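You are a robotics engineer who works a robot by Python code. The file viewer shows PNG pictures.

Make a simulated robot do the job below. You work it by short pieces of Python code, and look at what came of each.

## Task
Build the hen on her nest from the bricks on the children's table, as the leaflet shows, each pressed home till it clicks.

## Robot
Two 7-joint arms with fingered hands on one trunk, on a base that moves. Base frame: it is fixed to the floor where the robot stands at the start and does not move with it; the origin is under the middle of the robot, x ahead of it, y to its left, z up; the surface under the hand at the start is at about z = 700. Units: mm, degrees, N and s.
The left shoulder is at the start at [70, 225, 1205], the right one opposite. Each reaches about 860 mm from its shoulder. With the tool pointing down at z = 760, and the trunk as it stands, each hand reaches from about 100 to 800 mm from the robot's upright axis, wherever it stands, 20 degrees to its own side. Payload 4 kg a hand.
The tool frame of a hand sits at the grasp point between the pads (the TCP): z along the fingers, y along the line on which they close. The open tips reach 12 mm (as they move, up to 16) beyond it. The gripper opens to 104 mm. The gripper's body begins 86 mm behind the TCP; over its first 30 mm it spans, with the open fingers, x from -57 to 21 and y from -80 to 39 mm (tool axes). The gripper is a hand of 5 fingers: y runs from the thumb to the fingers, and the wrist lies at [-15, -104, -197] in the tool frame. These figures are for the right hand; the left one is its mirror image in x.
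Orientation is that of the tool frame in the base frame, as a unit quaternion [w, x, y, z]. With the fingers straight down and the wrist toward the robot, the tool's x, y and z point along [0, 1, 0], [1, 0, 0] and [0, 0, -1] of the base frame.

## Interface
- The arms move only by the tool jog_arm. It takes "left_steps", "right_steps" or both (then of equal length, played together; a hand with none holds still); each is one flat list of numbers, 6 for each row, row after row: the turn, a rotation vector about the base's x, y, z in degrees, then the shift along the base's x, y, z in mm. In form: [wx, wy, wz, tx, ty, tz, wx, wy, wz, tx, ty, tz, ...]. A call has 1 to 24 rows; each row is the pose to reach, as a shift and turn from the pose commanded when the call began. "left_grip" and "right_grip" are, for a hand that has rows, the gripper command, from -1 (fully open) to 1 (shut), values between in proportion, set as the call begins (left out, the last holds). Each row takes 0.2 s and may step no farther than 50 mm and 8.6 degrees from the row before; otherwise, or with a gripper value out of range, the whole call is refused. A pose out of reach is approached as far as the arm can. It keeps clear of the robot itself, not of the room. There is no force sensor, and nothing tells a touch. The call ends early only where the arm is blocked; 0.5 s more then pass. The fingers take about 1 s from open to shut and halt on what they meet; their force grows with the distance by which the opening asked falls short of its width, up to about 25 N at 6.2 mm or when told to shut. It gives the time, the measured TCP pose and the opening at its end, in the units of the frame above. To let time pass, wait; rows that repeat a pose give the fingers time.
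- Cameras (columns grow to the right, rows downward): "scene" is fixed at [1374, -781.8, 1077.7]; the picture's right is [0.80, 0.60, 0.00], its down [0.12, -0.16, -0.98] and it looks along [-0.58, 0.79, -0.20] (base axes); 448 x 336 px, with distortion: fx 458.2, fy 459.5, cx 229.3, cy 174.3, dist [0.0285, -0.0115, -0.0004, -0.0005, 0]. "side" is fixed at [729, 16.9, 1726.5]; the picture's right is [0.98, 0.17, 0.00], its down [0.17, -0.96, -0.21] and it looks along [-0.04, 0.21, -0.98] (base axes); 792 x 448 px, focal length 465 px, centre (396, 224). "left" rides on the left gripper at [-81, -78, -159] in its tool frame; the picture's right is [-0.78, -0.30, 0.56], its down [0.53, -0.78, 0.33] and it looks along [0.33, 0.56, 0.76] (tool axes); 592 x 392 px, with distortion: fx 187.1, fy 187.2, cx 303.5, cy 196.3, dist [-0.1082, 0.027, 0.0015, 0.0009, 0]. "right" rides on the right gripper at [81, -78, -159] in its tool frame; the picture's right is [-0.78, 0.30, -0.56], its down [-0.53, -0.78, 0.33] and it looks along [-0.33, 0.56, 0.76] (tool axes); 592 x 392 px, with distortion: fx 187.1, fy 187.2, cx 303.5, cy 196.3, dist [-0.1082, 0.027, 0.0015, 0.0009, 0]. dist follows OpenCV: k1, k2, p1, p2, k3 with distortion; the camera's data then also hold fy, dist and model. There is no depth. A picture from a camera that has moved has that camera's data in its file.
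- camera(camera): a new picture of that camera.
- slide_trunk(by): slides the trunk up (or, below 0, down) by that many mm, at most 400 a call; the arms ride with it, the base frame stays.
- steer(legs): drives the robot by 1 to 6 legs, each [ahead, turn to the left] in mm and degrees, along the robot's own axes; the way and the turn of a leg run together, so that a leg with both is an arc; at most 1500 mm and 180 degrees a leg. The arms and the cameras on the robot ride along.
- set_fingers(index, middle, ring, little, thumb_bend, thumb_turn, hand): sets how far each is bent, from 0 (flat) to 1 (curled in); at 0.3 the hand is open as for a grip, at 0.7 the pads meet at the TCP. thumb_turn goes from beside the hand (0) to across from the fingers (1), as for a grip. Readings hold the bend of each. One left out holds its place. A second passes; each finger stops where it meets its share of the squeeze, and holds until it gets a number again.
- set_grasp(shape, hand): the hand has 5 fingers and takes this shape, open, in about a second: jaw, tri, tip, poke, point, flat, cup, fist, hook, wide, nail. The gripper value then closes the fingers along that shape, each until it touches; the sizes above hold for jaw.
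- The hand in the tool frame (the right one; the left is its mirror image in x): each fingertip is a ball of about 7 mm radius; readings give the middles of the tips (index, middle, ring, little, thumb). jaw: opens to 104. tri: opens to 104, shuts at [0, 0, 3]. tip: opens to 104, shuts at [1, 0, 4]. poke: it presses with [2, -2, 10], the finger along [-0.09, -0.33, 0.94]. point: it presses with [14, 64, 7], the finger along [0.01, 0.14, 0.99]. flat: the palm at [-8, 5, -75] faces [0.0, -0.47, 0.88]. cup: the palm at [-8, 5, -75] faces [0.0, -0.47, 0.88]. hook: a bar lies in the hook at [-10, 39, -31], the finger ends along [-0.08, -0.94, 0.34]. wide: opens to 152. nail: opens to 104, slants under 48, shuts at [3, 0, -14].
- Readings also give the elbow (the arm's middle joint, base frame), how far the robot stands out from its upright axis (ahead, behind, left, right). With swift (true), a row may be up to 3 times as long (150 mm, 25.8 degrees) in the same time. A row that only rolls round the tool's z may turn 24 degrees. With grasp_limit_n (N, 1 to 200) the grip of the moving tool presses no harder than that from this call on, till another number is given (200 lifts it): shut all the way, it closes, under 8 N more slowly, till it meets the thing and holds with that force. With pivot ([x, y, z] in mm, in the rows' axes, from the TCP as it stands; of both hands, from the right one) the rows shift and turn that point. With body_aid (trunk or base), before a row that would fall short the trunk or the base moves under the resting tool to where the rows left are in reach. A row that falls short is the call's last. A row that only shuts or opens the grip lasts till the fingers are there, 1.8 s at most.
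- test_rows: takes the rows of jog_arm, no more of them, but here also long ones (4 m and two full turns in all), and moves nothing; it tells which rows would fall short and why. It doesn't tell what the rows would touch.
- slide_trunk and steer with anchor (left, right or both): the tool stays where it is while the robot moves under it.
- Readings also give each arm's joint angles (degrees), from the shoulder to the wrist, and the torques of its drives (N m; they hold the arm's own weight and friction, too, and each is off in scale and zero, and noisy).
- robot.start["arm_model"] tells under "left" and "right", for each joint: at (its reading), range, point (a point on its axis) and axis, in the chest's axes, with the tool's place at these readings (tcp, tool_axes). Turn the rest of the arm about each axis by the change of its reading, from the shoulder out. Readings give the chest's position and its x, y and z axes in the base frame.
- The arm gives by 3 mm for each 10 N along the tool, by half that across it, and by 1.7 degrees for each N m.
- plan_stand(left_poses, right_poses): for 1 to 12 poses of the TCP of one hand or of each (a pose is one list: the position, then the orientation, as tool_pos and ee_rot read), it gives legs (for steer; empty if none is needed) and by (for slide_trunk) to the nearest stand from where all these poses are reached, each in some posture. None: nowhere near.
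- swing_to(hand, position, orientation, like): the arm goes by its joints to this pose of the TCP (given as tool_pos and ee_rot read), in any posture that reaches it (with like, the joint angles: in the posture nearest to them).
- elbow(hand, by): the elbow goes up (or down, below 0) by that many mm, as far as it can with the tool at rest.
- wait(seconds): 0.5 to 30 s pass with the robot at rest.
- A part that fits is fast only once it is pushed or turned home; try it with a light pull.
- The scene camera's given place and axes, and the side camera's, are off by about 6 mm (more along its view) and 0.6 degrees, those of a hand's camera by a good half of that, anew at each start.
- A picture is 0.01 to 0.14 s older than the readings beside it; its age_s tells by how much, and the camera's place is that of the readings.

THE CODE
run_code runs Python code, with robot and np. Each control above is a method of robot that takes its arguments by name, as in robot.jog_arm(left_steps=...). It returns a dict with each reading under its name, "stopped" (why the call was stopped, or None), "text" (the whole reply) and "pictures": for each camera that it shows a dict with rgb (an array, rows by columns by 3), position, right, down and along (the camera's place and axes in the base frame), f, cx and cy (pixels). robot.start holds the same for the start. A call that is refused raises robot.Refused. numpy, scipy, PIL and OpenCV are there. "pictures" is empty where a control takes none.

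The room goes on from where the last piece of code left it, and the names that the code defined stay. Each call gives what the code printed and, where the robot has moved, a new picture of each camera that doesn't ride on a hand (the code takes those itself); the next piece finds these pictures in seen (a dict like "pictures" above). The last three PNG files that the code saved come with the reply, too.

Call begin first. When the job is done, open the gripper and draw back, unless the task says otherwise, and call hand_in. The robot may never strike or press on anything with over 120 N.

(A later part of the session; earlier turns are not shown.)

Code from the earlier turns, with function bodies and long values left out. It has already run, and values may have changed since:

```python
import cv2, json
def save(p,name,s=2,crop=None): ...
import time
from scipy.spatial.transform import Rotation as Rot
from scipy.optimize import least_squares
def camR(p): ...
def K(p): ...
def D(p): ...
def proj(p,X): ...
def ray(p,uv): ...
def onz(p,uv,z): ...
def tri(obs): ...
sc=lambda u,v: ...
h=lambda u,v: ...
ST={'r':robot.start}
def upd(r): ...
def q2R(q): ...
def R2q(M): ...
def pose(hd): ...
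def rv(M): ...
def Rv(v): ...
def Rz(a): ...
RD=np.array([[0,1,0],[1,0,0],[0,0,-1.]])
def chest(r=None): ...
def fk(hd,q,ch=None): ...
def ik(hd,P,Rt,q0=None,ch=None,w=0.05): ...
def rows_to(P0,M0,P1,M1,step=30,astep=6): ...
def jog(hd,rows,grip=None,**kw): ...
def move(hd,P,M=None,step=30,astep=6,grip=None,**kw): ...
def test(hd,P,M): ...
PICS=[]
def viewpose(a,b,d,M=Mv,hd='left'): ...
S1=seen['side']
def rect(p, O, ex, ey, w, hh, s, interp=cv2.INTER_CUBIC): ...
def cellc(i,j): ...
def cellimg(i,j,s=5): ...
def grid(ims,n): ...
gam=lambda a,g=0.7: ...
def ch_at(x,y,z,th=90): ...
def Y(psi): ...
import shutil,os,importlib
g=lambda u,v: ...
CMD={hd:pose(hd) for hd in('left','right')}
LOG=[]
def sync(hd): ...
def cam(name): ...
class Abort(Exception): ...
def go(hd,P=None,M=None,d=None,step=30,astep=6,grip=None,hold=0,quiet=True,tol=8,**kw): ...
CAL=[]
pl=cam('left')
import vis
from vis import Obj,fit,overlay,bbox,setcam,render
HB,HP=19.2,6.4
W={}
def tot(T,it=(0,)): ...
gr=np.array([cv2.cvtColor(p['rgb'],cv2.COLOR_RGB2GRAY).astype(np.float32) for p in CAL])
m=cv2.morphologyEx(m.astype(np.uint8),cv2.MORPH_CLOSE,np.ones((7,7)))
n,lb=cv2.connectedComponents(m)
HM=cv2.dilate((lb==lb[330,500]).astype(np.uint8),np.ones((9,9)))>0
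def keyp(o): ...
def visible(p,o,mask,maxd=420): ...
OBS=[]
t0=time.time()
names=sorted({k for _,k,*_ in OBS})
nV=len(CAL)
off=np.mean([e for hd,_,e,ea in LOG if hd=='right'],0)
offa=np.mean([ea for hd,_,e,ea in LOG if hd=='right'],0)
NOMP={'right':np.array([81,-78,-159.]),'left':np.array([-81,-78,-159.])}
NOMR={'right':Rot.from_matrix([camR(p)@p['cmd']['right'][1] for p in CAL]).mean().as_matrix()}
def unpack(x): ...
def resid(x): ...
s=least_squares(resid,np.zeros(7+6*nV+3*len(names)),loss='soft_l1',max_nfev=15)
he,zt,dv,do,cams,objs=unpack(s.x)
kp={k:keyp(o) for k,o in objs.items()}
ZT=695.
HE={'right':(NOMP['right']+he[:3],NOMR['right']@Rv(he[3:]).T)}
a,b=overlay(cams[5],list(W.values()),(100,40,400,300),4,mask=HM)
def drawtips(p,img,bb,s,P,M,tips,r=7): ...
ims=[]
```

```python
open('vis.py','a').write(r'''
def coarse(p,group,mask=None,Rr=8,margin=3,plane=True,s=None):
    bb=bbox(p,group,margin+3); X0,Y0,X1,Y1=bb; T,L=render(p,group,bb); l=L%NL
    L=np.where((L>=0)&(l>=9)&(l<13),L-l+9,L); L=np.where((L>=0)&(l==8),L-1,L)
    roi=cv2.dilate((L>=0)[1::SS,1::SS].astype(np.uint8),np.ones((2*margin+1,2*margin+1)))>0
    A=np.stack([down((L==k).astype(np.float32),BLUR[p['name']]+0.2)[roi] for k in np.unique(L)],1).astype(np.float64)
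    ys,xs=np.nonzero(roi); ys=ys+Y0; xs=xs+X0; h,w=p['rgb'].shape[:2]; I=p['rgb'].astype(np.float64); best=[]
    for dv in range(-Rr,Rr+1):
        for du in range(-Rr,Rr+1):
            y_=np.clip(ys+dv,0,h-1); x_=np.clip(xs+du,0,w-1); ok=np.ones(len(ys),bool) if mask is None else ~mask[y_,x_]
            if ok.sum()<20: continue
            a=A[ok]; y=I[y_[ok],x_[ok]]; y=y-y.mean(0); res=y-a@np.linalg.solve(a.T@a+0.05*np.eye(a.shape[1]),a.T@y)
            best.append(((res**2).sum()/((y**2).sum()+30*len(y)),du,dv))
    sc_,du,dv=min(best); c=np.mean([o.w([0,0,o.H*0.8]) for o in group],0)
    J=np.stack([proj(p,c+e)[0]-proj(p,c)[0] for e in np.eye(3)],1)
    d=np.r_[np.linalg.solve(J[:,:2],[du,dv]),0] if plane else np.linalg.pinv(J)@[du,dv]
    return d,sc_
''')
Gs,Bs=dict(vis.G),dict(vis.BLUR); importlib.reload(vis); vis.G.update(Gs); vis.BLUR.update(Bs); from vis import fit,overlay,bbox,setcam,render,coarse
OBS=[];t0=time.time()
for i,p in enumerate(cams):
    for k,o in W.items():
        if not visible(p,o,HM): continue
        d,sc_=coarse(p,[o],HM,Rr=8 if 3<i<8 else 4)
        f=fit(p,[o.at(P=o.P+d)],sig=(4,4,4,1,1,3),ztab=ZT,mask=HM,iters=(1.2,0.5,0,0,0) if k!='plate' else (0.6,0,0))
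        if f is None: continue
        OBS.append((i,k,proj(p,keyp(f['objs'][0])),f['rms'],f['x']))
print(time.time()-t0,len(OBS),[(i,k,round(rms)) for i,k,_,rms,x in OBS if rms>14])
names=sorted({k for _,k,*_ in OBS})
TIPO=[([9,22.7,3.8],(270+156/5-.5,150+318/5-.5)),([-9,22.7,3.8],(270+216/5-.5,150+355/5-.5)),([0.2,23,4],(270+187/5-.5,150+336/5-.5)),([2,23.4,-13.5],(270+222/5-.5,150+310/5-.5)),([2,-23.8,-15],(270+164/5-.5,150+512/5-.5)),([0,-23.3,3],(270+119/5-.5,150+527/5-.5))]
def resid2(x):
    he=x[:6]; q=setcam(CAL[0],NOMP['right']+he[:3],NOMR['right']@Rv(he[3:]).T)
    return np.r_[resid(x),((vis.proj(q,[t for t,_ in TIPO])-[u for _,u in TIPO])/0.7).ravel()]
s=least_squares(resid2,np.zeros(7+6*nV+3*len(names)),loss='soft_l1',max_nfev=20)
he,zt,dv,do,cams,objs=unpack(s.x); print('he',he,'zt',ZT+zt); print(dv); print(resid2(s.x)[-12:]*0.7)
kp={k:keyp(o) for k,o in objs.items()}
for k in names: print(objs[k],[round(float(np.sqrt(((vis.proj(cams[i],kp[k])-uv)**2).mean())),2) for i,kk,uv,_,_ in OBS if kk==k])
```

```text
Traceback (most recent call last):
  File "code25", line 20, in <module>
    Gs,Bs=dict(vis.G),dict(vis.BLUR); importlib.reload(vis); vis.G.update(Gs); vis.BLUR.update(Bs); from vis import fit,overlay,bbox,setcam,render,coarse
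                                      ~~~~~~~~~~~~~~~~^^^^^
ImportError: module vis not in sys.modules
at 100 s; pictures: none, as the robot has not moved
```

```python
def reloadvis():
    Gs,Bs=dict(vis.G),dict(vis.BLUR); exec(open('vis.py').read(),vis.__dict__); vis.G.update(Gs); vis.BLUR.update(Bs)
    for n in 'fit overlay bbox setcam render coarse'.split(): globals()[n]=getattr(vis,n)
reloadvis()
OBS=[];t0=time.time()
for i,p in enumerate(cams):
    for k,o in W.items():
        if not visible(p,o,HM): continue
        d,sc_=coarse(p,[o],HM,Rr=8 if 3<i<8 else 4)
        f=fit(p,[o.at(P=o.P+d)],sig=(4,4,4,1,1,3),ztab=ZT,mask=HM,iters=(1.2,0.5,0,0,0) if k!='plate' else (0.6,0,0))
        if f is None: continue
        OBS.append((i,k,proj(p,keyp(f['objs'][0])),f['rms'],f['x']))
print(time.time()-t0,len(OBS),[(i,k,round(rms)) for i,k,_,rms,x in OBS if rms>14])
names=sorted({k for _,k,*_ in OBS})
TIPO=[([9,22.7,3.8],(270+156/5-.5,150+318/5-.5)),([-9,22.7,3.8],(270+216/5-.5,150+355/5-.5)),([0.2,23,4],(270+187/5-.5,150+336/5-.5)),([2,23.4,-13.5],(270+222/5-.5,150+310/5-.5)),([2,-23.8,-15],(270+164/5-.5,150+512/5-.5)),([0,-23.3,3],(270+119/5-.5,150+527/5-.5))]
def resid2(x):
    he=x[:6]; q=setcam(CAL[0],NOMP['right']+he[:3],NOMR['right']@Rv(he[3:]).T)
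    return np.r_[resid(x),((vis.proj(q,[t for t,_ in TIPO])-[u for _,u in TIPO])/0.7).ravel()]
s=least_squares(resid2,np.zeros(7+6*nV+3*len(names)),loss='soft_l1',max_nfev=20)
he,zt,dv,do,cams,objs=unpack(s.x); print('he',he,'zt',ZT+zt); print(dv); print(resid2(s.x)[-12:]*0.7)
kp={k:keyp(o) for k,o in objs.items()}
for k in names: print(objs[k],[round(float(np.sqrt(((vis.proj(cams[i],kp[k])-uv)**2).mean())),2) for i,kk,uv,_,_ in OBS if kk==k])
```

```text
38.24203968048096 63 [(3, 'w22b', 15), (4, 'blue', 15), (4, 'w24', 18), (5, 'blue', 14), (5, 'bplate', 17), (5, 'plate', 20), (6, 'blue', 15), (6, 'w22b', 17), (6, 'plate', 15)]
he [ 4.55  0.93 -2.44  0.01 -0.07  0.05] zt 697.5274291517345
[[-0.25 -0.49 -0.08 -0.02  0.01  0.01]
 [ 0.27 -0.28 -0.77  0.01 -0.1  -0.09]
 [-0.19 -0.18 -0.76 -0.31  0.01  0.15]
 [ 0.26 -0.86 -0.52  0.17  0.03  0.06]
 [-0.08  0.13  0.32  0.06  0.11 -0.23]
 [ 0.33  1.28  1.7  -0.32  0.71 -0.24]
 [-0.32  0.24  0.83 -0.01 -0.07  0.1 ]
 [ 0.16  0.23 -0.17  0.13 -0.05  0.15]
 [-0.1   0.23  0.29  0.29 -0.01 -0.05]]
[-0.26 -0.09  0.09  0.47 -0.36  0.08  0.93 -0.05 -0.08  1.58  0.61  0.71]
b13a P=[697.99  10.1  697.53] yaw=2.13 tilt=[0. 0.] [0.11, 0.11]
b13b P=[501.84  12.44 697.53] yaw=49.60 tilt=[0. 0.] [0.18, 0.13, 0.13, 0.15, 0.16]
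blue P=[570.05 381.91 697.53] yaw=18.08 tilt=[0. 0.] [0.22, 0.36, 0.18, 0.3]
bplate P=[516.55 101.69 697.53] yaw=7.42 tilt=[0. 0.] [0.16, 0.14, 0.15, 0.2, 0.1, 0.86, 0.07, 0.15]
egg1 P=[848.87 308.99 697.53] yaw=9.95 tilt=[0. 0.] [0.17, 0.18]
kplate P=[774.34 345.8  697.53] yaw=49.46 tilt=[0. 0.] [0.15, 0.13, 0.07, 0.16]
kslope P=[739.94 226.9  697.53] yaw=-151.48 tilt=[0. 0.] [0.11, 0.17, 0.24, 0.18]
oplate P=[571.09 -70.4  697.53] yaw=53.10 tilt=[0. 0.] [0.08, 0.09]
oslope P=[616.83  80.09 697.53] yaw=119.90 tilt=[0. 0.] [0.12, 0.19, 0.39, 0.23, 0.16, 0.78, 0.24, 0.17]
plate P=[635.94 214.3  697.53] yaw=-89.57 tilt=[0. 0.] [0.08, 0.08, 0.09, 0.07, 0.09, 0.41, 0.2, 0.07, 0.08]
rslope P=[429.26  66.78 697.53] yaw=-167.90 tilt=[0. 0.] [0.1, 0.13, 0.1]
w22a P=[705.68 395.28 697.53] yaw=43.98 tilt=[0. 0.] [0.14, 0.1]
w22b P=[737.62 135.04 697.53] yaw=29.29 tilt=[0. 0.] [0.19, 0.19, 0.14, 0.28, 0.28, 0.21, 0.19]
w22c P=[864.48 139.09 697.53] yaw=-11.99 tilt=[0. 0.] [0.18, 0.13]
w24 P=[869.9  235.08 697.53] yaw=77.80 tilt=[0. 0.] [0.12]
at 100 s; pictures: none, as the robot has not moved
```

```python
OBS=[o for o in OBS if not(o[0]==5 and o[1] in('plate','bplate','oslope'))]
s=least_squares(resid2,s.x,loss='soft_l1',max_nfev=20); he,zt,dv,do,cams,objs=unpack(s.x); print(he,ZT+zt)
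ZT=round(ZT+zt,1)
for k in W: W[k]=objs[k] if k in objs else W[k].at(P=np.r_[W[k].P[:2]+[-2,-3],ZT])
HE['right']=(NOMP['right']+he[:3],NOMR['right']@Rv(he[3:]).T)
CMD['right']=(CMD['right'][0]+off,Rv(offa)@CMD['right'][1])
def pnp(p,obs,sp=(20,5)):
    C0_,R0_=np.array(p['position']),camR(p)
    def f(x):
        q=setcam(p,C0_+x[:3],R0_@Rv(x[3:]).T)
        return np.concatenate([((vis.proj(q,X)-uv)/0.4).ravel() for X,uv in obs]+[x[:3]/sp[0],x[3:]/sp[1]])
    s=least_squares(f,np.zeros(6),loss='soft_l1'); return setcam(p,C0_+s.x[:3],R0_@Rv(s.x[3:]).T),s.x,np.sqrt(np.mean(s.fun[:-6]**2))*0.4
q=setcam(pl,pl['position']+[-7,-2,0],camR(pl)); obs=[]
for k in ['b13a','b13b','oplate','oslope','plate','rslope','w22b','kslope','w22c','kplate']:
    d,sc_=coarse(q,[W[k]],None,Rr=6); f=fit(q,[W[k].at(P=W[k].P+d)],sig=(4,4,4,1,1,3),ztab=ZT,iters=(1.2,.5,0,0)); obs.append((keyp(W[k]),proj(q,keyp(f['objs'][0])))); print(k,d,round(f['rms']))
ql,x,e=pnp(q,obs); print(x,e)
P,M=pl['cmd']['left']; HE['left']=(M.T@(ql['position']-P),camR(ql)@M); print(HE['left'])
for k in ['tanB','tanC','w23','w22d','b22','egg2','rplate','w24']:
    d,sc_=coarse(ql,[W[k]],None,Rr=8); f=fit(ql,[W[k].at(P=W[k].P+d)],sig=(4,4,0,0,0,4),ztab=ZT,iters=(2,1.2,.5,0,0)); W[k]=f['objs'][0]; print(W[k],round(f['rms']))
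k='tanA'; d,_=coarse(cams[5],[W[k]]); W[k]=fit(cams[5],[W[k].at(P=W[k].P+d)],sig=(4,4,0,0,0,4),ztab=ZT,iters=(1.2,.5,0,0))['objs'][0]; print(W[k])
for th,zc in [(110,1130),(120,1130),(120,1205),(130,1205),(130,1130)]:
    ch=ch_at(610,-309,zc,th); 
    for P,psi in [(W['tanA'].P+[0,0,17],W['tanA'].yaw()+90),((636,254,720),90)]:
        q,e=ik('right',np.array(P,float),Y(psi),[30,40,-30,80,0,-50,0],ch); print(th,zc,q.round(0),round(e,1),fk('right',q,ch)[2][3].round(0))
```

```text
[ 4.3   0.43 -2.59 -0.07 -0.01 -0.01] 697.8895407708586
b13a [0.11 1.4  0.  ] 16
b13b [2.38 0.71 0.  ] 13
oplate [2.12 1.28 0.  ] 13
oslope [1.62 2.24 0.  ] 14
plate [-0.05  2.82  0.  ] 25
rslope [1.21 0.49 0.  ] 11
w22b [0.37 2.28 0.  ] 15
kslope [0.49 3.11 0.  ] 12
w22c [-6.57 -1.8   0.  ] 20
kplate [0.8  4.48 0.  ] 11
[-4.39  1.23 -0.18 -0.41 -0.45 -0.4 ] 0.2180228490778623
(array([ -75.36,  -87.51, -158.72]), array([[-0.78, -0.3 ,  0.55],
       [ 0.54, -0.77,  0.33],
       [ 0.32,  0.56,  0.76]]))
tanB P=[816.53 -28.49 697.9 ] yaw=53.48 tilt=[0. 0.] 18
tanC P=[680.77 -58.54 697.9 ] yaw=70.78 tilt=[0. 0.] 16
w23 P=[789.81  55.29 697.9 ] yaw=-25.34 tilt=[0. 0.] 15
w22d P=[877.78  61.22 697.9 ] yaw=20.88 tilt=[0. 0.] 28
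b22 P=[ 742.76 -126.26  697.9 ] yaw=1.83 tilt=[0. 0.] 28
egg2 P=[ 644.2  -123.76  697.9 ] yaw=11.25 tilt=[0. 0.] 17
rplate P=[421.17 -97.92 697.9 ] yaw=-51.23 tilt=[0. 0.] 19
w24 P=[835.33 212.91 697.89] yaw=83.61 tilt=[0. 0.] 19
tanA P=[614.6  495.79 697.9 ] yaw=29.00 tilt=[0. 0.]
110 1130 [ 56.  12. -16.  30.  30. -48. -16.] 0.3 [763. 117. 963.]
110 1130 [ 10.  15. -17. 108.  -6. -84.  39.] 0.1 [845. -71. 817.]
120 1130 [ 42.  28. -15.  50.  35. -54.  -7.] 0.1 [792. 123. 925.]
120 1130 [ -0.  18.  -5. 116.  -5. -84.  40.] 0.1 [848. -68. 816.]
120 1205 [ 45.  22. -13.  31.  36. -41. -18.] 0.2 [ 758.  125. 1002.]
120 1205 [ -3.  17.  -7. 105.  -8. -71.  43.] 0.1 [848. -88. 887.]
130 1205 [ 30.  35.  -9.  48.  41. -44.  -9.] 0.1 [784. 128. 981.]
130 1205 [-13.  15.   8. 111.  -7. -70.  41.] 0.1 [838. -97. 890.]
130 1130 [ 28.  41.  -8.  62.  40. -55.  -1.] 0.1 [812. 131. 917.]
130 1130 [-10.  16.  10. 122.  -4. -83.  36.] 0.1 [833. -80. 815.]
at 100 s; pictures: none, as the robot has not moved
```

```python
W['w24']=W['w24'].at(P=[870,235,ZT],R=Rz(77.8)); W['b22']=W['b22'].at(P=[755,-122,ZT],R=Rz(6)); W['w22d']=W['w22d'].at(P=[886,66,ZT],R=Rz(21))
def cam(name):
    r=robot.camera(camera=name); p=r['pictures'][name]; p['name']=name
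    p['st']={k:v for k,v in ST['r'].items() if k not in('pictures','text','arm_model')}
    p['cmd']={k:(v[0].copy(),v[1].copy()) for k,v in CMD.items()}
    p['raw']=(np.array(p['position']),camR(p))
    if name in HE:
        P,M=CMD[name]; p=setcam(p,P+M@HE[name][0],HE[name][1]@M.T)
    p['id']=len(PICS); PICS.append(p); return p
r=go('right',[680,240,800],Y(150))
r=upd(robot.steer(legs=[[0,30]],anchor='right')); print(r['robot x, y, heading'],r['right_tool_pos'],r['left_tool_pos'],r['right_joint angles'],r['right_elbow'])
sync('left'); sync('right')
o=W['tanA']; print(test('right',o.P+[0,0,70],Y(o.yaw()+90)))
```

```text
[610.8, -306.4, 120.3] [682.3, 240.1, 800.3] [330.7, -43.6, 799.7] [-6.4, 64.5, -15.0, 111.3, 61.4, -43.7, -5.5] [1023.7, 15.7, 1059.9]
every row is in reach
right fingertips at the last pose, as now bent (base frame): [[578.0, 542.0, 765.0], [594.0, 552.0, 764.0], [640.0, 502.0, 823.0], [650.0, 506.0, 830.0], [643.0, 444.0, 766.0]]
at 106 s; pictures: scene, side
```

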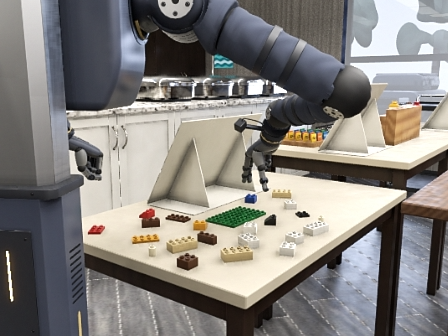

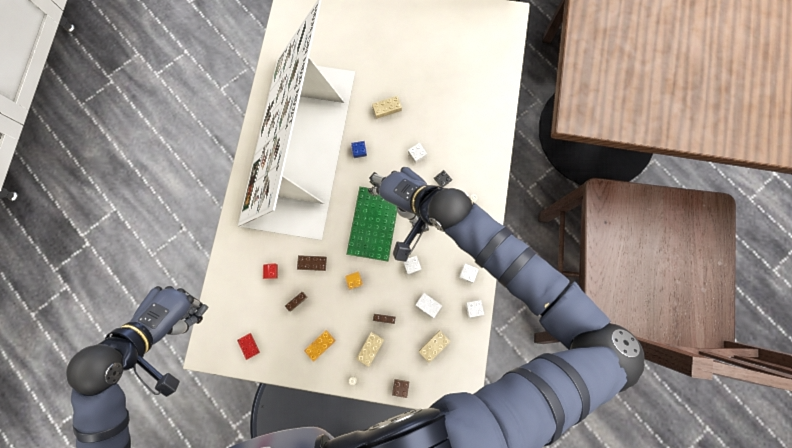

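```python
def fmask(p,thr=150,dil=2,minarea=70):
    a=cv2.GaussianBlur(p['rgb'].astype(np.float32),(0,0),0.6); mx=a.max(2); r_,g_,b_=a[...,0],a[...,1],a[...,2]
    m=(mx<thr)&(r_-b_<0.09*mx+4)&(g_-b_<0.08*mx+4)&(g_-r_<8)&(r_-g_<9)
    m=cv2.morphologyEx(m.astype(np.uint8),cv2.MORPH_OPEN,np.ones((3,3)))
    n,lb,st,_=cv2.connectedComponentsWithStats(m); m=np.isin(lb,[i for i in range(1,n) if st[i,4]>=minarea]).astype(np.uint8)
    m=cv2.morphologyEx(m,cv2.MORPH_CLOSE,np.ones((3,3)))
    m=cv2.dilate(m,cv2.getStructuringElement(cv2.MORPH_ELLIPSE,(2*dil+1,2*dil+1)))>0; m[:4]=True
    if p['name']=='right': m[:,345:]|=HM[:,345:]
    return m
def gv(w): return 1-2*w/104.
def crop(p,X,w=130,hh=110):
    c=proj(p,X)[0].astype(int); H_,W_=p['rgb'].shape[:2]; x0=int(np.clip(c[0]-w//2,0,W_-w)); y0=int(np.clip(c[1]-hh//2,0,H_-hh)); return (x0,y0,x0+w,y0+hh)
def locate(k,p,Rr=6,mask=None,verbose=True,sig=(4,4,0,0,0,4)):
    m=fmask(p) if mask is None else mask; o=W[k]
    d,sc_=coarse(p,[o],m,Rr=Rr) if Rr else (np.zeros(3),0)
    f=fit(p,[o.at(P=o.P+d)],sig=sig,ztab=ZT,mask=m,iters=(1.2,.6,0,0,0))
    W[k]=f['objs'][0]
    if verbose: print('locate',W[k],'moved',W[k].P-o.P,round(W[k].yaw()-o.yaw(),2),'rms',round(f['rms'],1))
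    return np.vstack(overlay(p,[W[k]],crop(p,W[k].P+[0,0,10]),4,mask=m))
o=W['tanA']
r=go('right',o.P+[0,0,55],Y(o.yaw()+90),grip=gv(54),quiet=False); print(r['right_joint angles'])
p=cam('right'); i1=locate('tanA',p,Rr=8)
save(i1,'a.png',1); save(p,'r.png',1.5)
```

```text
right cmd [614.6  495.79 752.9 ] err [-0.4  -0.69 -2.4 ] [-0.14  0.08  0.3 ] w 52.8
[44.3, 29.3, -26.5, 42.7, 43.4, -45.0, -6.8]
locate tanA P=[627.16 503.11 697.9 ] yaw=29.90 tilt=[0. 0.] moved [12.56  7.32  0.  ] 0.91 rms 32.0
at 108 s; pictures: scene, side, a.png, r.png
```

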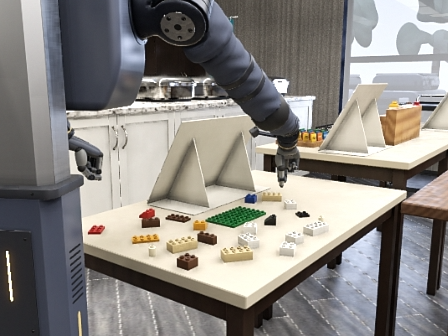

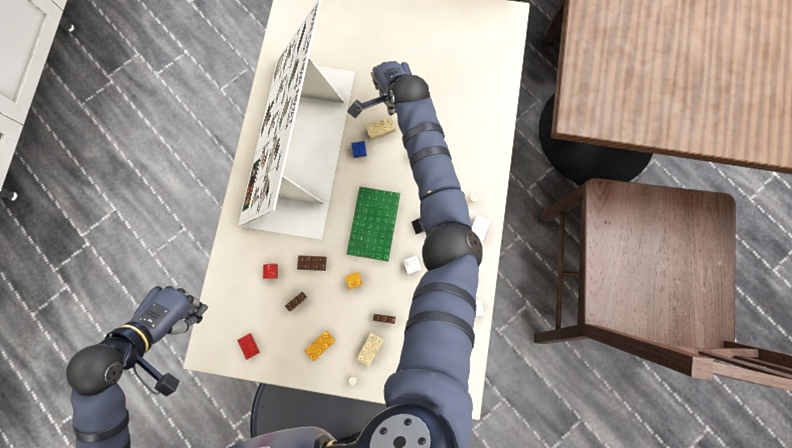

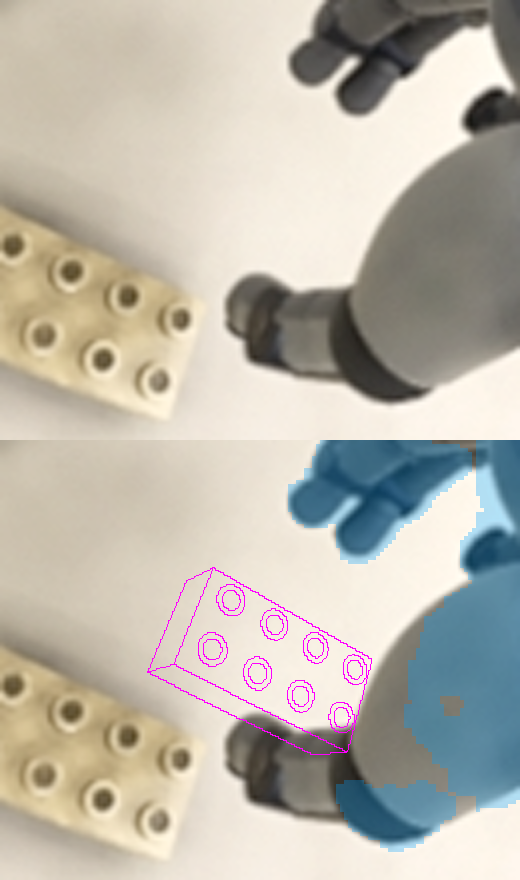

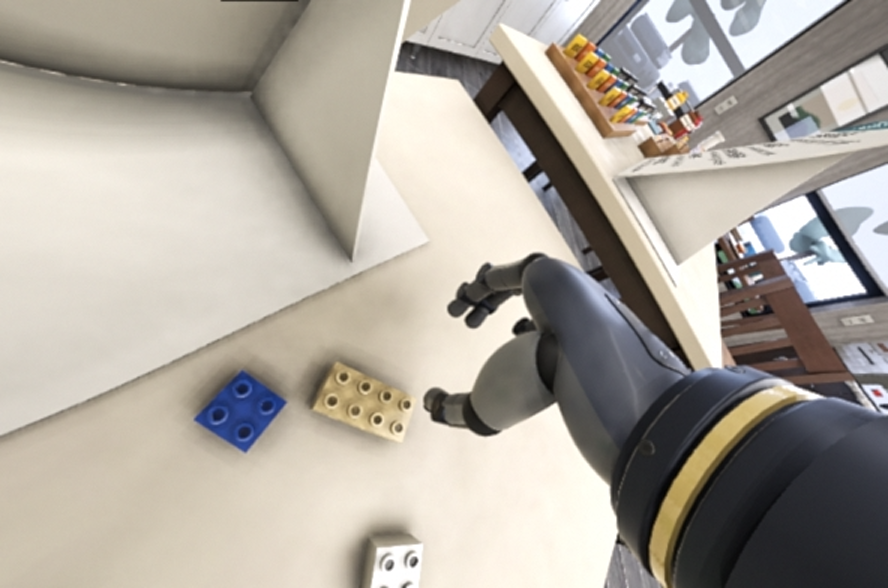

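```python
S2=seen['side']
save(np.hstack([S1['rgb'][40:420,220:520],S2['rgb'][40:420,220:520]]),'b.png',2.5)
c=onz(p,[(363/1.5,398/1.5)],ZT+20)[0]; W['tanA']=W['tanA'].at(P=[c[0],c[1],ZT],R=Rz(27))
i1=locate('tanA',p,Rr=6,mask=HM&False); i2=locate('blue',p,Rr=6,mask=HM&False)
save(np.hstack([i1,i2]),'a.png',1)
print(p['rgb'][262:275:3,290:325:4].reshape(-1,3).T)
```

```text
locate tanA P=[611.19 438.55 697.9 ] yaw=30.85 tilt=[0. 0.] moved [4.4 1.2 0. ] 3.85 rms 19.8
locate blue P=[571.09 378.85 697.89] yaw=19.60 tilt=[0. 0.] moved [ 1.16 -2.45  0.  ] 1.39 rms 12.2
[[ 76  48 131 192 137 132 110 105 104  49  42  82  74  82  62 108 105 105  55  55  73  74  73  47  84 105 106  58  40 101  99 104  41  38 105 107  52  41  97  99 107
   38  27 107 111]
 [ 71  44 124 185 130 125 102 100  99  45  38  79  70  78  58 102 101 101  48  51  69  71  68  44  81 100 101  51  36  96  95  99  37  35 100 103  47  41  95  94 101
   36  25 103 107]
 [ 65  38 113 172 119 113  88  86  88  39  34  73  64  70  51  90  88  90  39  45  61  62  61  37  69  87  91  41  32  86  83  87  31  29  89  92  37  40  86  83  89
   30  21  92  97]]
at 108 s; pictures: b.png, a.png
```

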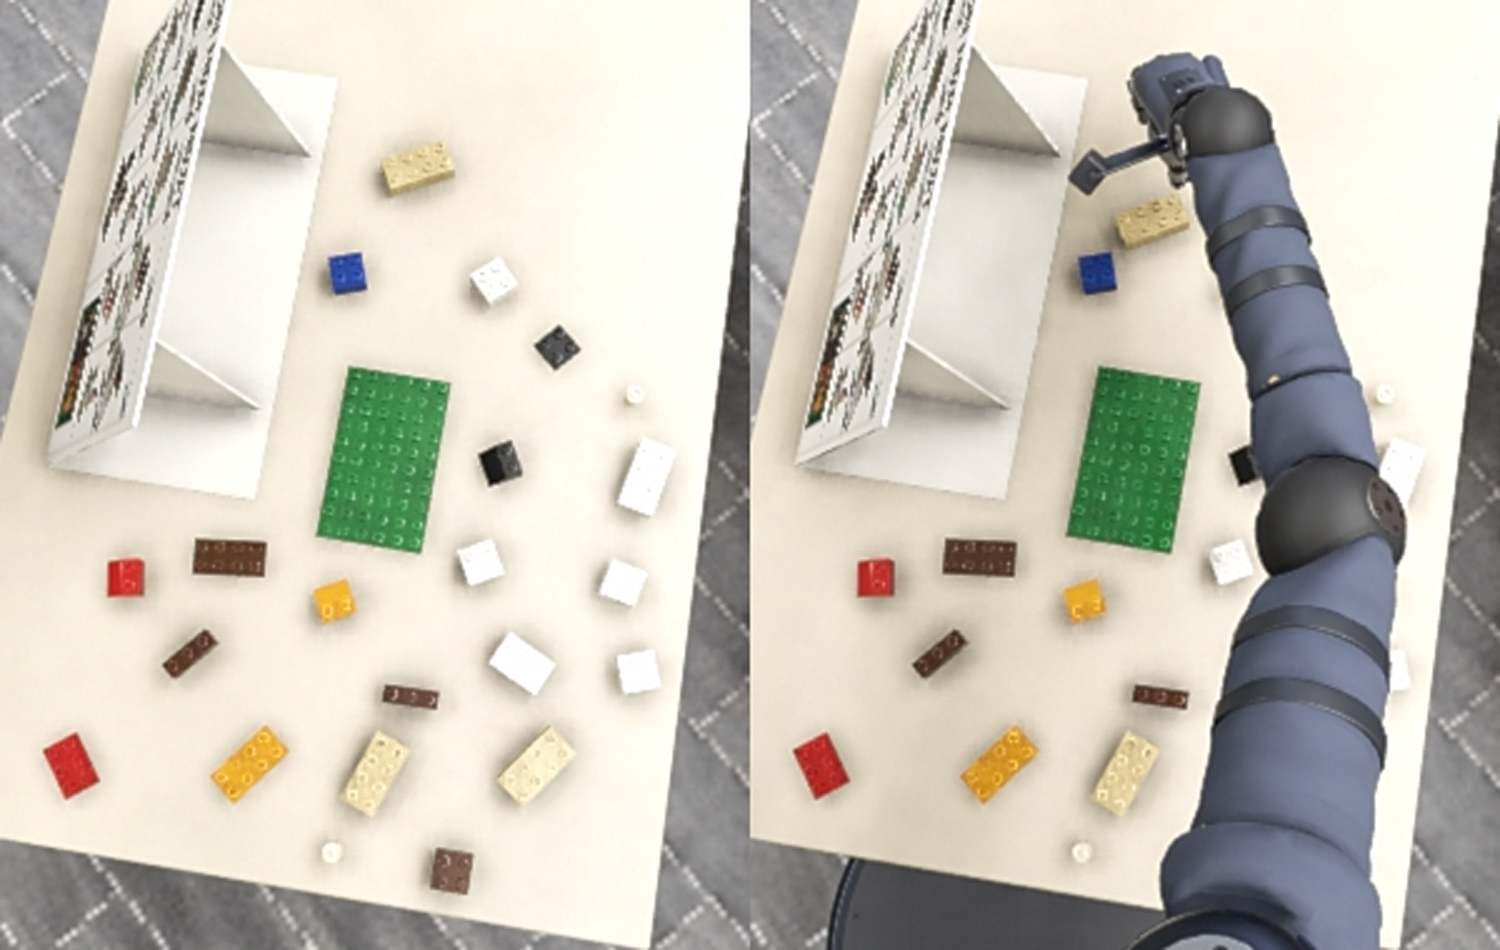

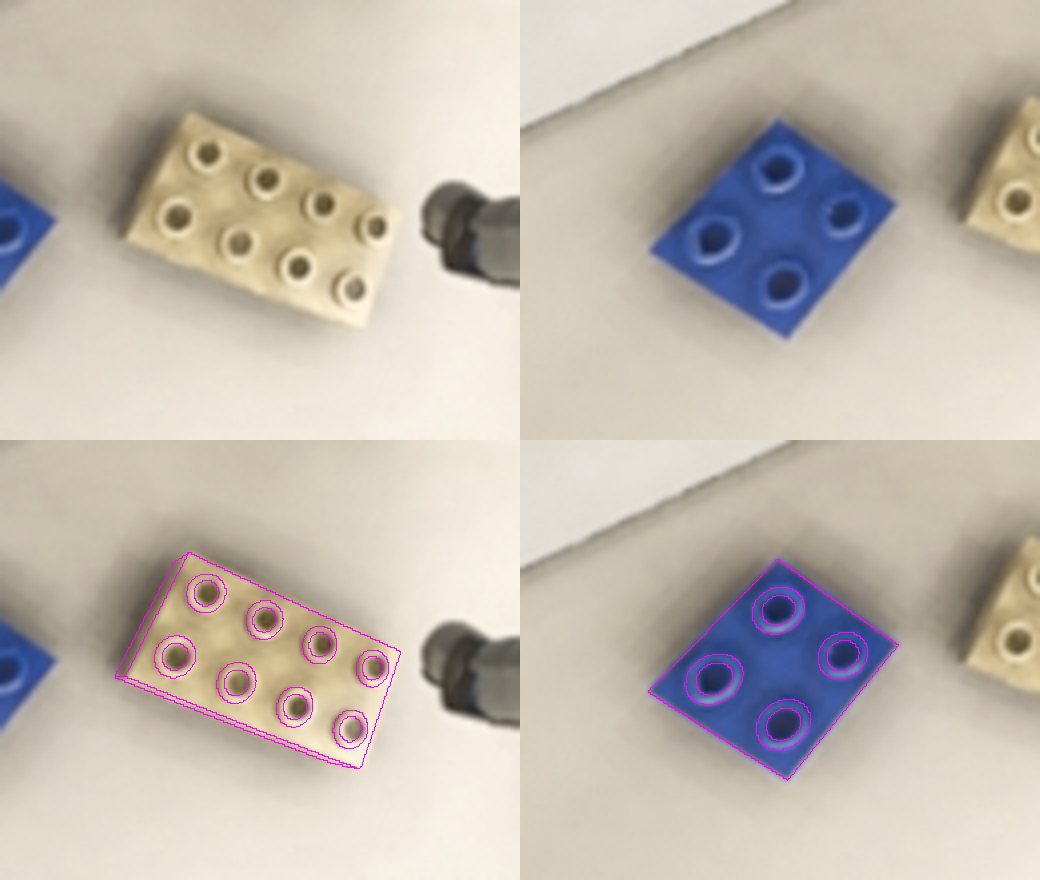

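```python
s_=open('vis.py').read()
s_=s_.replace("    for eb in iters:\n","    iters=list(iters); nextra=0\n    while iters:\n        eb=iters.pop(0)\n")
s_=s_.replace("        x[free]+=np.linalg.solve(H+np.diag(1/sig[free]**2),g-x[free]/sig[free]**2)\n","        st=np.linalg.solve(H+np.diag(1/sig[free]**2),g-x[free]/sig[free]**2); x[free]+=st*1.2\n        if not iters and nextra<6 and np.abs(st*np.where(free<3,1,rad/57.)).max()>0.05: iters.append(0); nextra+=1\n")
s_=s_.replace("ex+=[f*(xx[roi]-mx),f*(yy[roi]-my)]\n","ex+=[f*(xx[roi]-mx),f*(yy[roi]-my)]\n                if f.sum()>1500 and l>=0: u_=xx[roi]-mx; v_=yy[roi]-my; ex+=[f*u_*u_,f*u_*v_,f*v_*v_,f*u_**3,f*u_*u_*v_,f*u_*v_*v_,f*v_**3]\n")
open('vis.py','w').write(s_); reloadvis()
def fmask(p,thr=135,dil=2,minarea=70):
    a=cv2.GaussianBlur(p['rgb'].astype(np.float32),(0,0),0.6); mx=a.max(2); mn=a.min(2)
    m=(mx<thr)&(mx-mn<0.2*mx+6)
    m=cv2.morphologyEx(m.astype(np.uint8),cv2.MORPH_OPEN,np.ones((3,3)))
    n,lb,st,_=cv2.connectedComponentsWithStats(m); m=np.isin(lb,[i for i in range(1,n) if st[i,4]>=minarea]).astype(np.uint8)
    m=cv2.morphologyEx(m,cv2.MORPH_CLOSE,np.ones((5,5)))
    m=cv2.dilate(m,cv2.getStructuringElement(cv2.MORPH_ELLIPSE,(2*dil+1,2*dil+1)))>0; m[:4]=True
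    if p['name']=='right': m[:,345:]|=HM[:,345:]
    return m
def cam(name):
    r=robot.camera(camera=name); p=r['pictures'][name]; p['name']=name
    p['st']={k:v for k,v in ST['r'].items() if k not in('pictures','text','arm_model')}
    p['cmd']={k:(v[0].copy(),v[1].copy()) for k,v in CMD.items()}
    p['raw']=(np.array(p['position']),camR(p))
    if name in HE:
        P,M=CMD[name]; Pm,Mm=pose(name); P2=p['raw'][0]-Mm@NOMP[name]
        P=0.65*Pm+0.2*P2+0.15*P if np.linalg.norm(P-Pm)<2.5 else 0.75*Pm+0.25*P2
        M=Rv(0.7*rv(Mm@M.T))@M if np.linalg.norm(rv(Mm@M.T))<0.8 else Mm
        p=setcam(p,P+M@HE[name][0],HE[name][1]@M.T); p['tool']=(P,M)
    p['id']=len(PICS); PICS.append(p); return p
p=cam('right'); i1=locate('tanA',p,Rr=3); o=W['tanA']
r=go('right',o.P+[0,0,45],Y(o.yaw()+90),quiet=False)
p=cam('right'); i2=locate('tanA',p,Rr=4)
save(np.hstack([i1,i2]),'a.png',1)
```

```text
locate tanA P=[611.3  438.02 697.9 ] yaw=31.56 tilt=[0. 0.] moved [ 0.1  -0.53  0.  ] 0.71 rms 17.0
right cmd [611.3  438.02 742.9 ] err [-0.1  -0.72  0.9 ] [ 0.31 -0.27 -0.12] w 52.8
locate tanA P=[610.62 438.66 697.9 ] yaw=31.35 tilt=[0. 0.] moved [-0.67  0.64  0.  ] -0.21 rms 12.6
at 109 s; pictures: scene, side, a.png
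```

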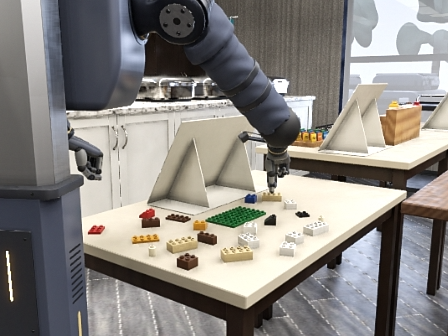

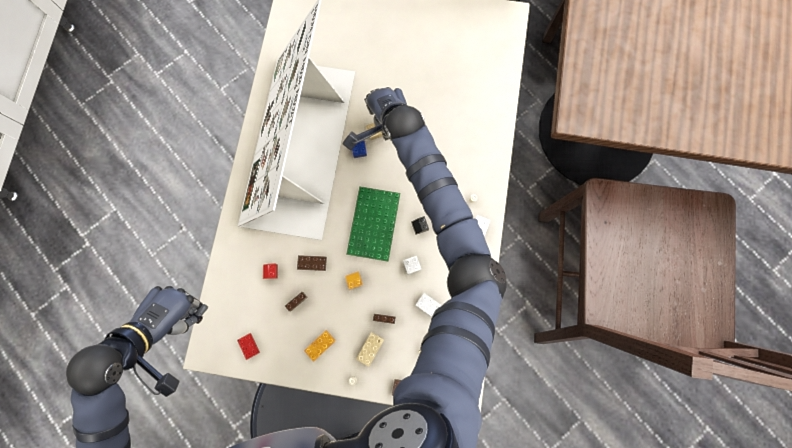

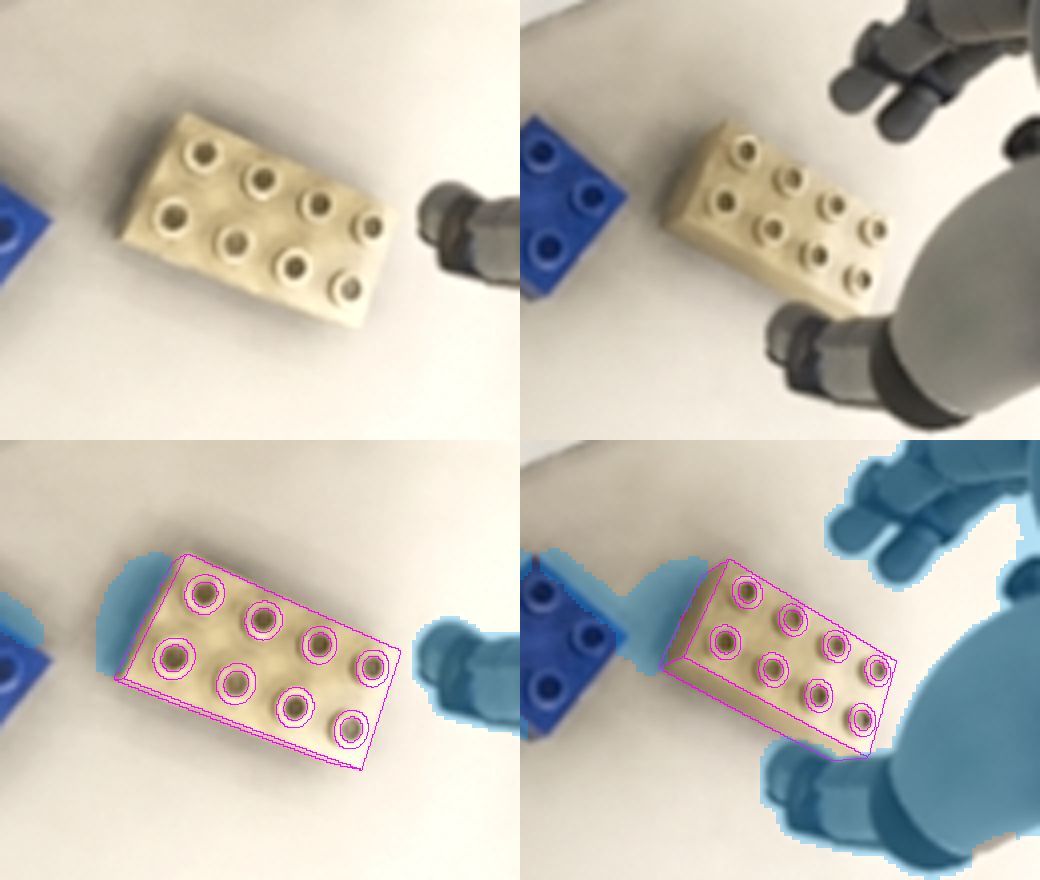

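```python
def totool(p,o):
    P,M=p['tool']; return o.at(P=M.T@(o.P-P),R=M.T@o.R)
def toworld(o,PM): P,M=PM; return o.at(P=P+M@o.P,R=M@o.R)
FLIP=np.diag([1,-1,-1.])
def desc(h):
    z=h.R[:,2]; return 'inhand P=%s yaw=%.2f tilt(tool x,y)=%s'%(np.round(h.P,2),np.degrees(np.arctan2(h.R[1,0],h.R[0,0])),np.round(np.degrees(z[:2]),2))
def inhand(p,h,ctx=(),sig=(2,2,1.5,3,3,3),mask=None,ztab=None,it=(1.2,.6,0,0)):
    m=fmask(p) if mask is None else mask
    f=fit(p,[toworld(h,p['tool'])],ctx=ctx,sig=sig,mask=m,iters=it,ztab=ztab); h2=totool(p,f['objs'][0])
    print(desc(h2),'rms %.1f'%f['rms'],'sd',f['sd'])
    return h2,np.vstack(overlay(p,f['objs'],crop(p,f['objs'][0].P+[0,0,10]),4,mask=m))
o=W['tanA']
r=go('right',o.P+[0,0,17],Y(o.yaw()+90),step=10,quiet=False)
p=cam('right'); i1=locate('tanA',p,Rr=3); H=totool(p,W['tanA']); print(desc(H))
r=go('right',grip=1,grasp_limit_n=20,hold=1,quiet=False); print(r['right_fingertips'][:2],r['right_fingertips'][4],r['right_bend'])
p=cam('right'); H,i2=inhand(p,H,ztab=ZT)
r=go('right',d=[0,0,20],step=8,quiet=False); print(r['right_fingertips'][:2],r['right_fingertips'][4])
p=cam('right'); H,i3=inhand(p,H)
save(np.hstack([i1,i2,i3]),'a.png',1)
```

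```text
right cmd [610.62 438.66 714.9 ] err [ 1.08 -0.06 -0.9 ] [ 0.17 -0.19  0.23] w 52.8
locate tanA P=[611.48 439.56 697.9 ] yaw=31.12 tilt=[0. 0.] moved [0.85 0.9  0.  ] -0.23 rms 13.9
inhand P=[-0.61  0.81 16.42] yaw=-179.61 tilt(tool x,y)=[-0.18  0.03]
right cmd [610.62 438.66 714.9 ] err [ 1.28  0.04 -0.8 ] [ 0.17 -0.19  0.23] w 26.5
[[7.6, 17.9, 4.0], [-9.1, 18.9, 2.6]] [0.1, -22.3, 3.4] [0.61, 0.61, 0.98, 0.99, 0.58, 1.0]
inhand P=[ 0.43 -1.56 14.08] yaw=178.30 tilt(tool x,y)=[-0.94 -0.46] rms 14.0 sd [0.22 0.37 0.43 0.57 0.61 0.36]
right cmd [610.62 438.66 734.9 ] err [-0.22  0.44 -0.8 ] [ 0.17 -0.19  0.23] w 25.2
[[9.2, 17.7, 4.4], [-9.1, 18.9, 2.6]] [0.1, -22.3, 3.4]
inhand P=[-0.51 -2.18 15.34] yaw=178.43 tilt(tool x,y)=[0.05 1.45] rms 15.0 sd [0.18 0.34 0.41 0.52 0.56 0.34]
at 113 s; pictures: scene, side, a.png
```

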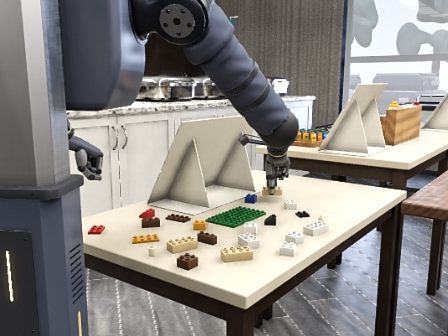

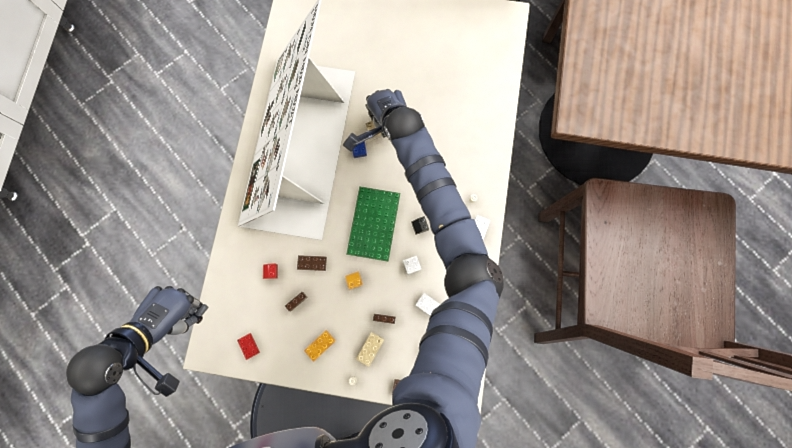

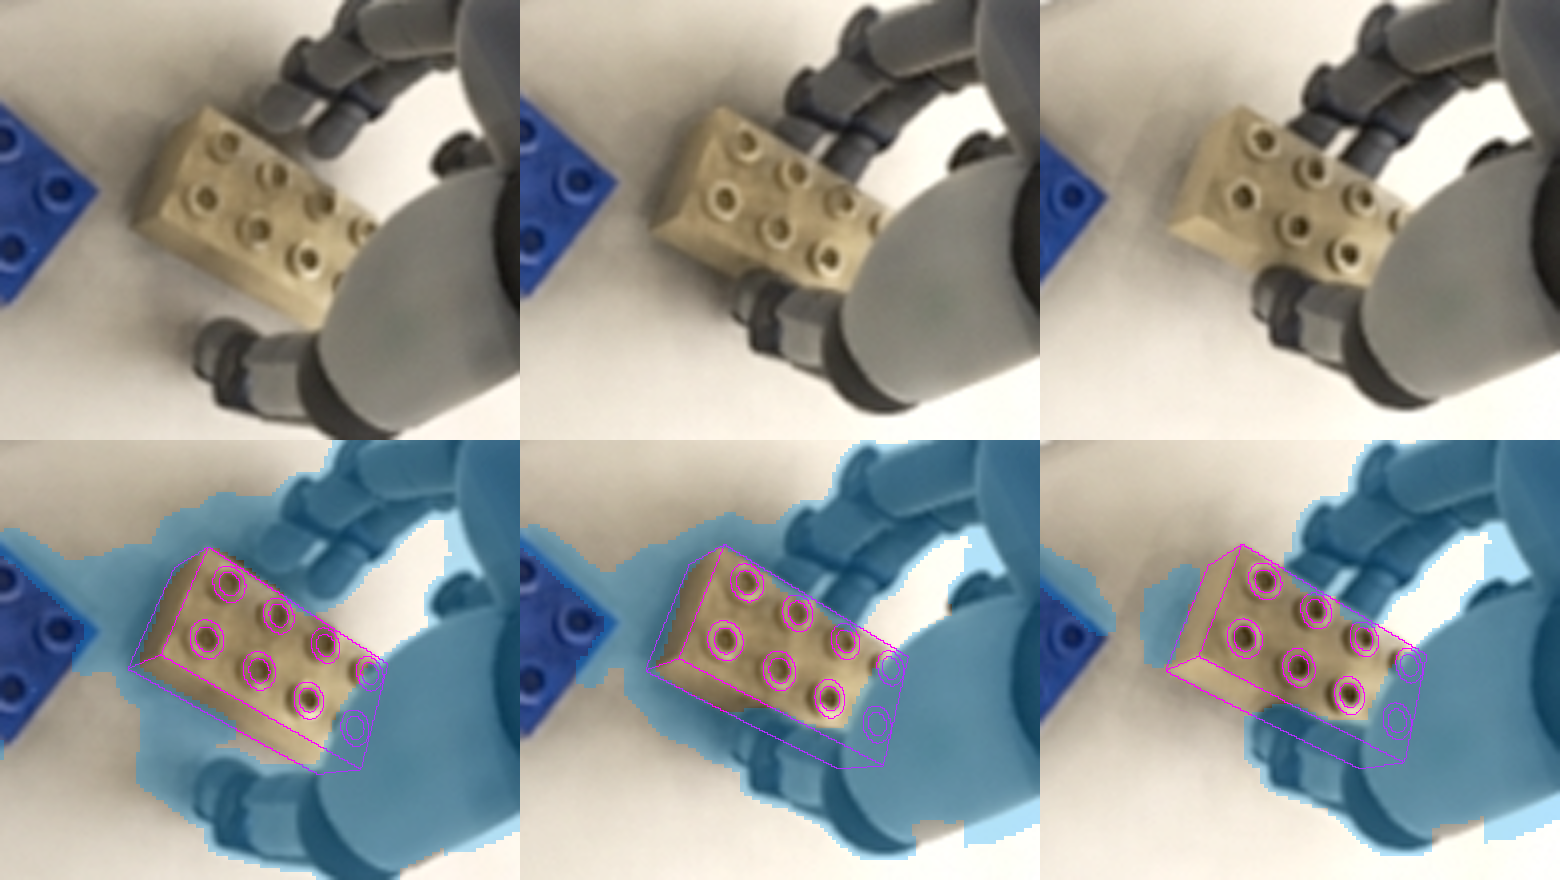

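```python
rng=np.random.default_rng(0)
FIST=np.array([[x,y,z] for x in(-28,58) for y in(-52,41) for z in(-60,-12)]+[[x,y,-129] for x in(-25,55) for y in(-90,-10)])
def leftscore(C,M,tg,ylim=(120,80)):
    P=C-M@HE['left'][0]; pts=np.vstack([P+FIST@M.T,C+25*np.vstack([np.eye(3),-np.eye(3)]),P+M@[15,-104,-197]+55*np.vstack([np.eye(3),-np.eye(3)])])
    if pts[:,2].min()<745 or (pts[:,1]>np.where(pts[:,0]<580,ylim[0],ylim[1])).any() or pts[:,0].max()>660: return None
    q=setcam(pl,C,HE['left'][1]@M.T); uv=vis.proj(q,tg)
    if ((tg-C)@camR(q)[2]<30).any() or uv[:,0].min()<330 or uv[:,0].max()>575 or uv[:,1].min()<12 or uv[:,1].max()>380: return None
    c=tg.mean(0); J=np.stack([vis.proj(q,c+e)[0]-vis.proj(q,c)[0] for e in np.eye(3)],1); sv=np.linalg.svd(J)[1]
    d=C-c; return np.sqrt(sv[0]*sv[1]),np.degrees(np.arcsin(d[2]/np.linalg.norm(d))),P,np.degrees(np.arctan2(d[1],d[0]))
def findleft(tg,elmax=34,N=30000,ylim=(120,80),xr=(480,620)):
    out=[]
    for _ in range(N):
        a=(rng.uniform(80,160),rng.uniform(0,55),rng.uniform(-25,25)); M=Rz(a[0])@Rv([0,-a[1],0])@Rv([a[2],0,0])@RD
        C=np.array([rng.uniform(*xr),rng.uniform(-30,90),rng.uniform(790,930)]); s=leftscore(C,M,tg,ylim)
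        if s and s[1]<elmax: out.append((s[0],s[1],s[3],a,C,s[2],M))
    out.sort(key=lambda t:-t[0]); return out
tg=np.array([[636+x,225+y,z] for x in(-42,42) for y in(-60,60) for z in(704,750)],float)
out=findleft(tg)
for o_ in out[:8]:
    q,e=ik('left',o_[5],o_[6],[0,20,0,110,0,-60,0]); print(np.round(o_[:3],2),np.round(o_[3]),o_[4].round(0),o_[5].round(0),q.round(0),round(e,1),fk('left',q)[2][3].round(0))
```

```text
[   0.96   31.14 -112.18] [104.  12.  -0.] [533. -27. 892.] [431.  70. 755.] [-15. -10. -31. 108. -25. -52.  12.] 0.1 [ 470. -381.  888.]
[  0.91  33.91 -98.84] [122.  24.  -9.] [598. -22. 895.] [478.  78. 775.] [-22. -15. -38. 104. -60. -41.  50.] 0.2 [ 514. -403.  907.]
[  0.9   31.4  -93.77] [108.  16.   6.] [620. -20. 877.] [493.  71. 757.] [-16. -13. -44. 101. -53. -54.  34.] 0.2 [ 491. -379.  895.]
[   0.77   32.38 -102.32] [100.  11.  -3.] [581. -26. 890.] [494.  77. 747.] [-15. -13. -36. 104. -26. -51.  12.] 0.1 [ 488. -374.  894.]
[   0.76   33.05 -121.41] [ 99.   1. -12.] [483. -26. 919.] [428.  56. 749.] [ -7.  -5. -26. 109.   1. -66.   5.] 0.0 [ 422. -361.  878.]
at 113 s; pictures: none, as the robot has not moved
```

```python
def Mleft(psi,pitch,roll=0): return Rz(psi)@Rv([0,-pitch,0])@Rv([roll,0,0])@RD
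ML=Mleft(104,9); PLf=np.array([462,75,755.]); print(leftscore(PLf+ML@HE['left'][0],ML,tg,(130,90)))
r=go('left',[400,20,790],ML); r=go('left',PLf,ML,quiet=False); print(r['left_joint angles'],r['left_elbow'])
# model in plate coordinates: name -> (i centre, j centre, z of bottom, yaw)
def slot(k,i,j,z,yaw):
    return W[k].at(P=[16*i-72,16*j-40,HP+z],R=Rz(yaw))
BUILT=[]   # objects in plate frame
def struct(Pl): return [Pl]+[o.at(P=Pl.P+Pl.R@o.P,R=Pl.R@o.R) for o in BUILT]
def onplate(o,Pl=None):
    Pl=Pl or W['plate']; return o.at(P=Pl.P+Pl.R@o.P,R=Pl.R@o.R)
def toolfor(h,t):
    M=t.R@h.R.T; return t.P-M@h.P,M
TG=slot('tanA',1.5,2.5,0,90)
P,M=toolfor(H,onplate(TG)); print(P,rv(M@Y(90).T))
r=go('right',d=[0,0,30]); r=go('right',P+[0,0,45],M); r=go('right',P+[0,0,25],M,quiet=False)
pr=cam('right'); pl=cam('left'); save(pr,'r.png'); save(pl,'l.png')
```

```text
(np.float64(0.8872175908760194), np.float64(34.290368739789855), array([462.,  75., 755.]), np.float64(-107.14631327068065))
left cmd [462.  75. 755.] err [ 1.  -0.5  1.5] [-0.22  0.04 -0.17] w 0.0
[0.9, 2.0, -50.4, 105.8, -24.4, -67.1, 36.7] [374.3, -344.3, 873.2]
[635.22 263.98 719.68] [ 1.45  0.03 -1.1 ]
right cmd [635.22 263.98 744.68] err [ 0.08 -0.48  0.32] [-0.31 -0.04  0.3 ] w 25.1
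at 119 s; pictures: scene, side, r.png, l.png
```

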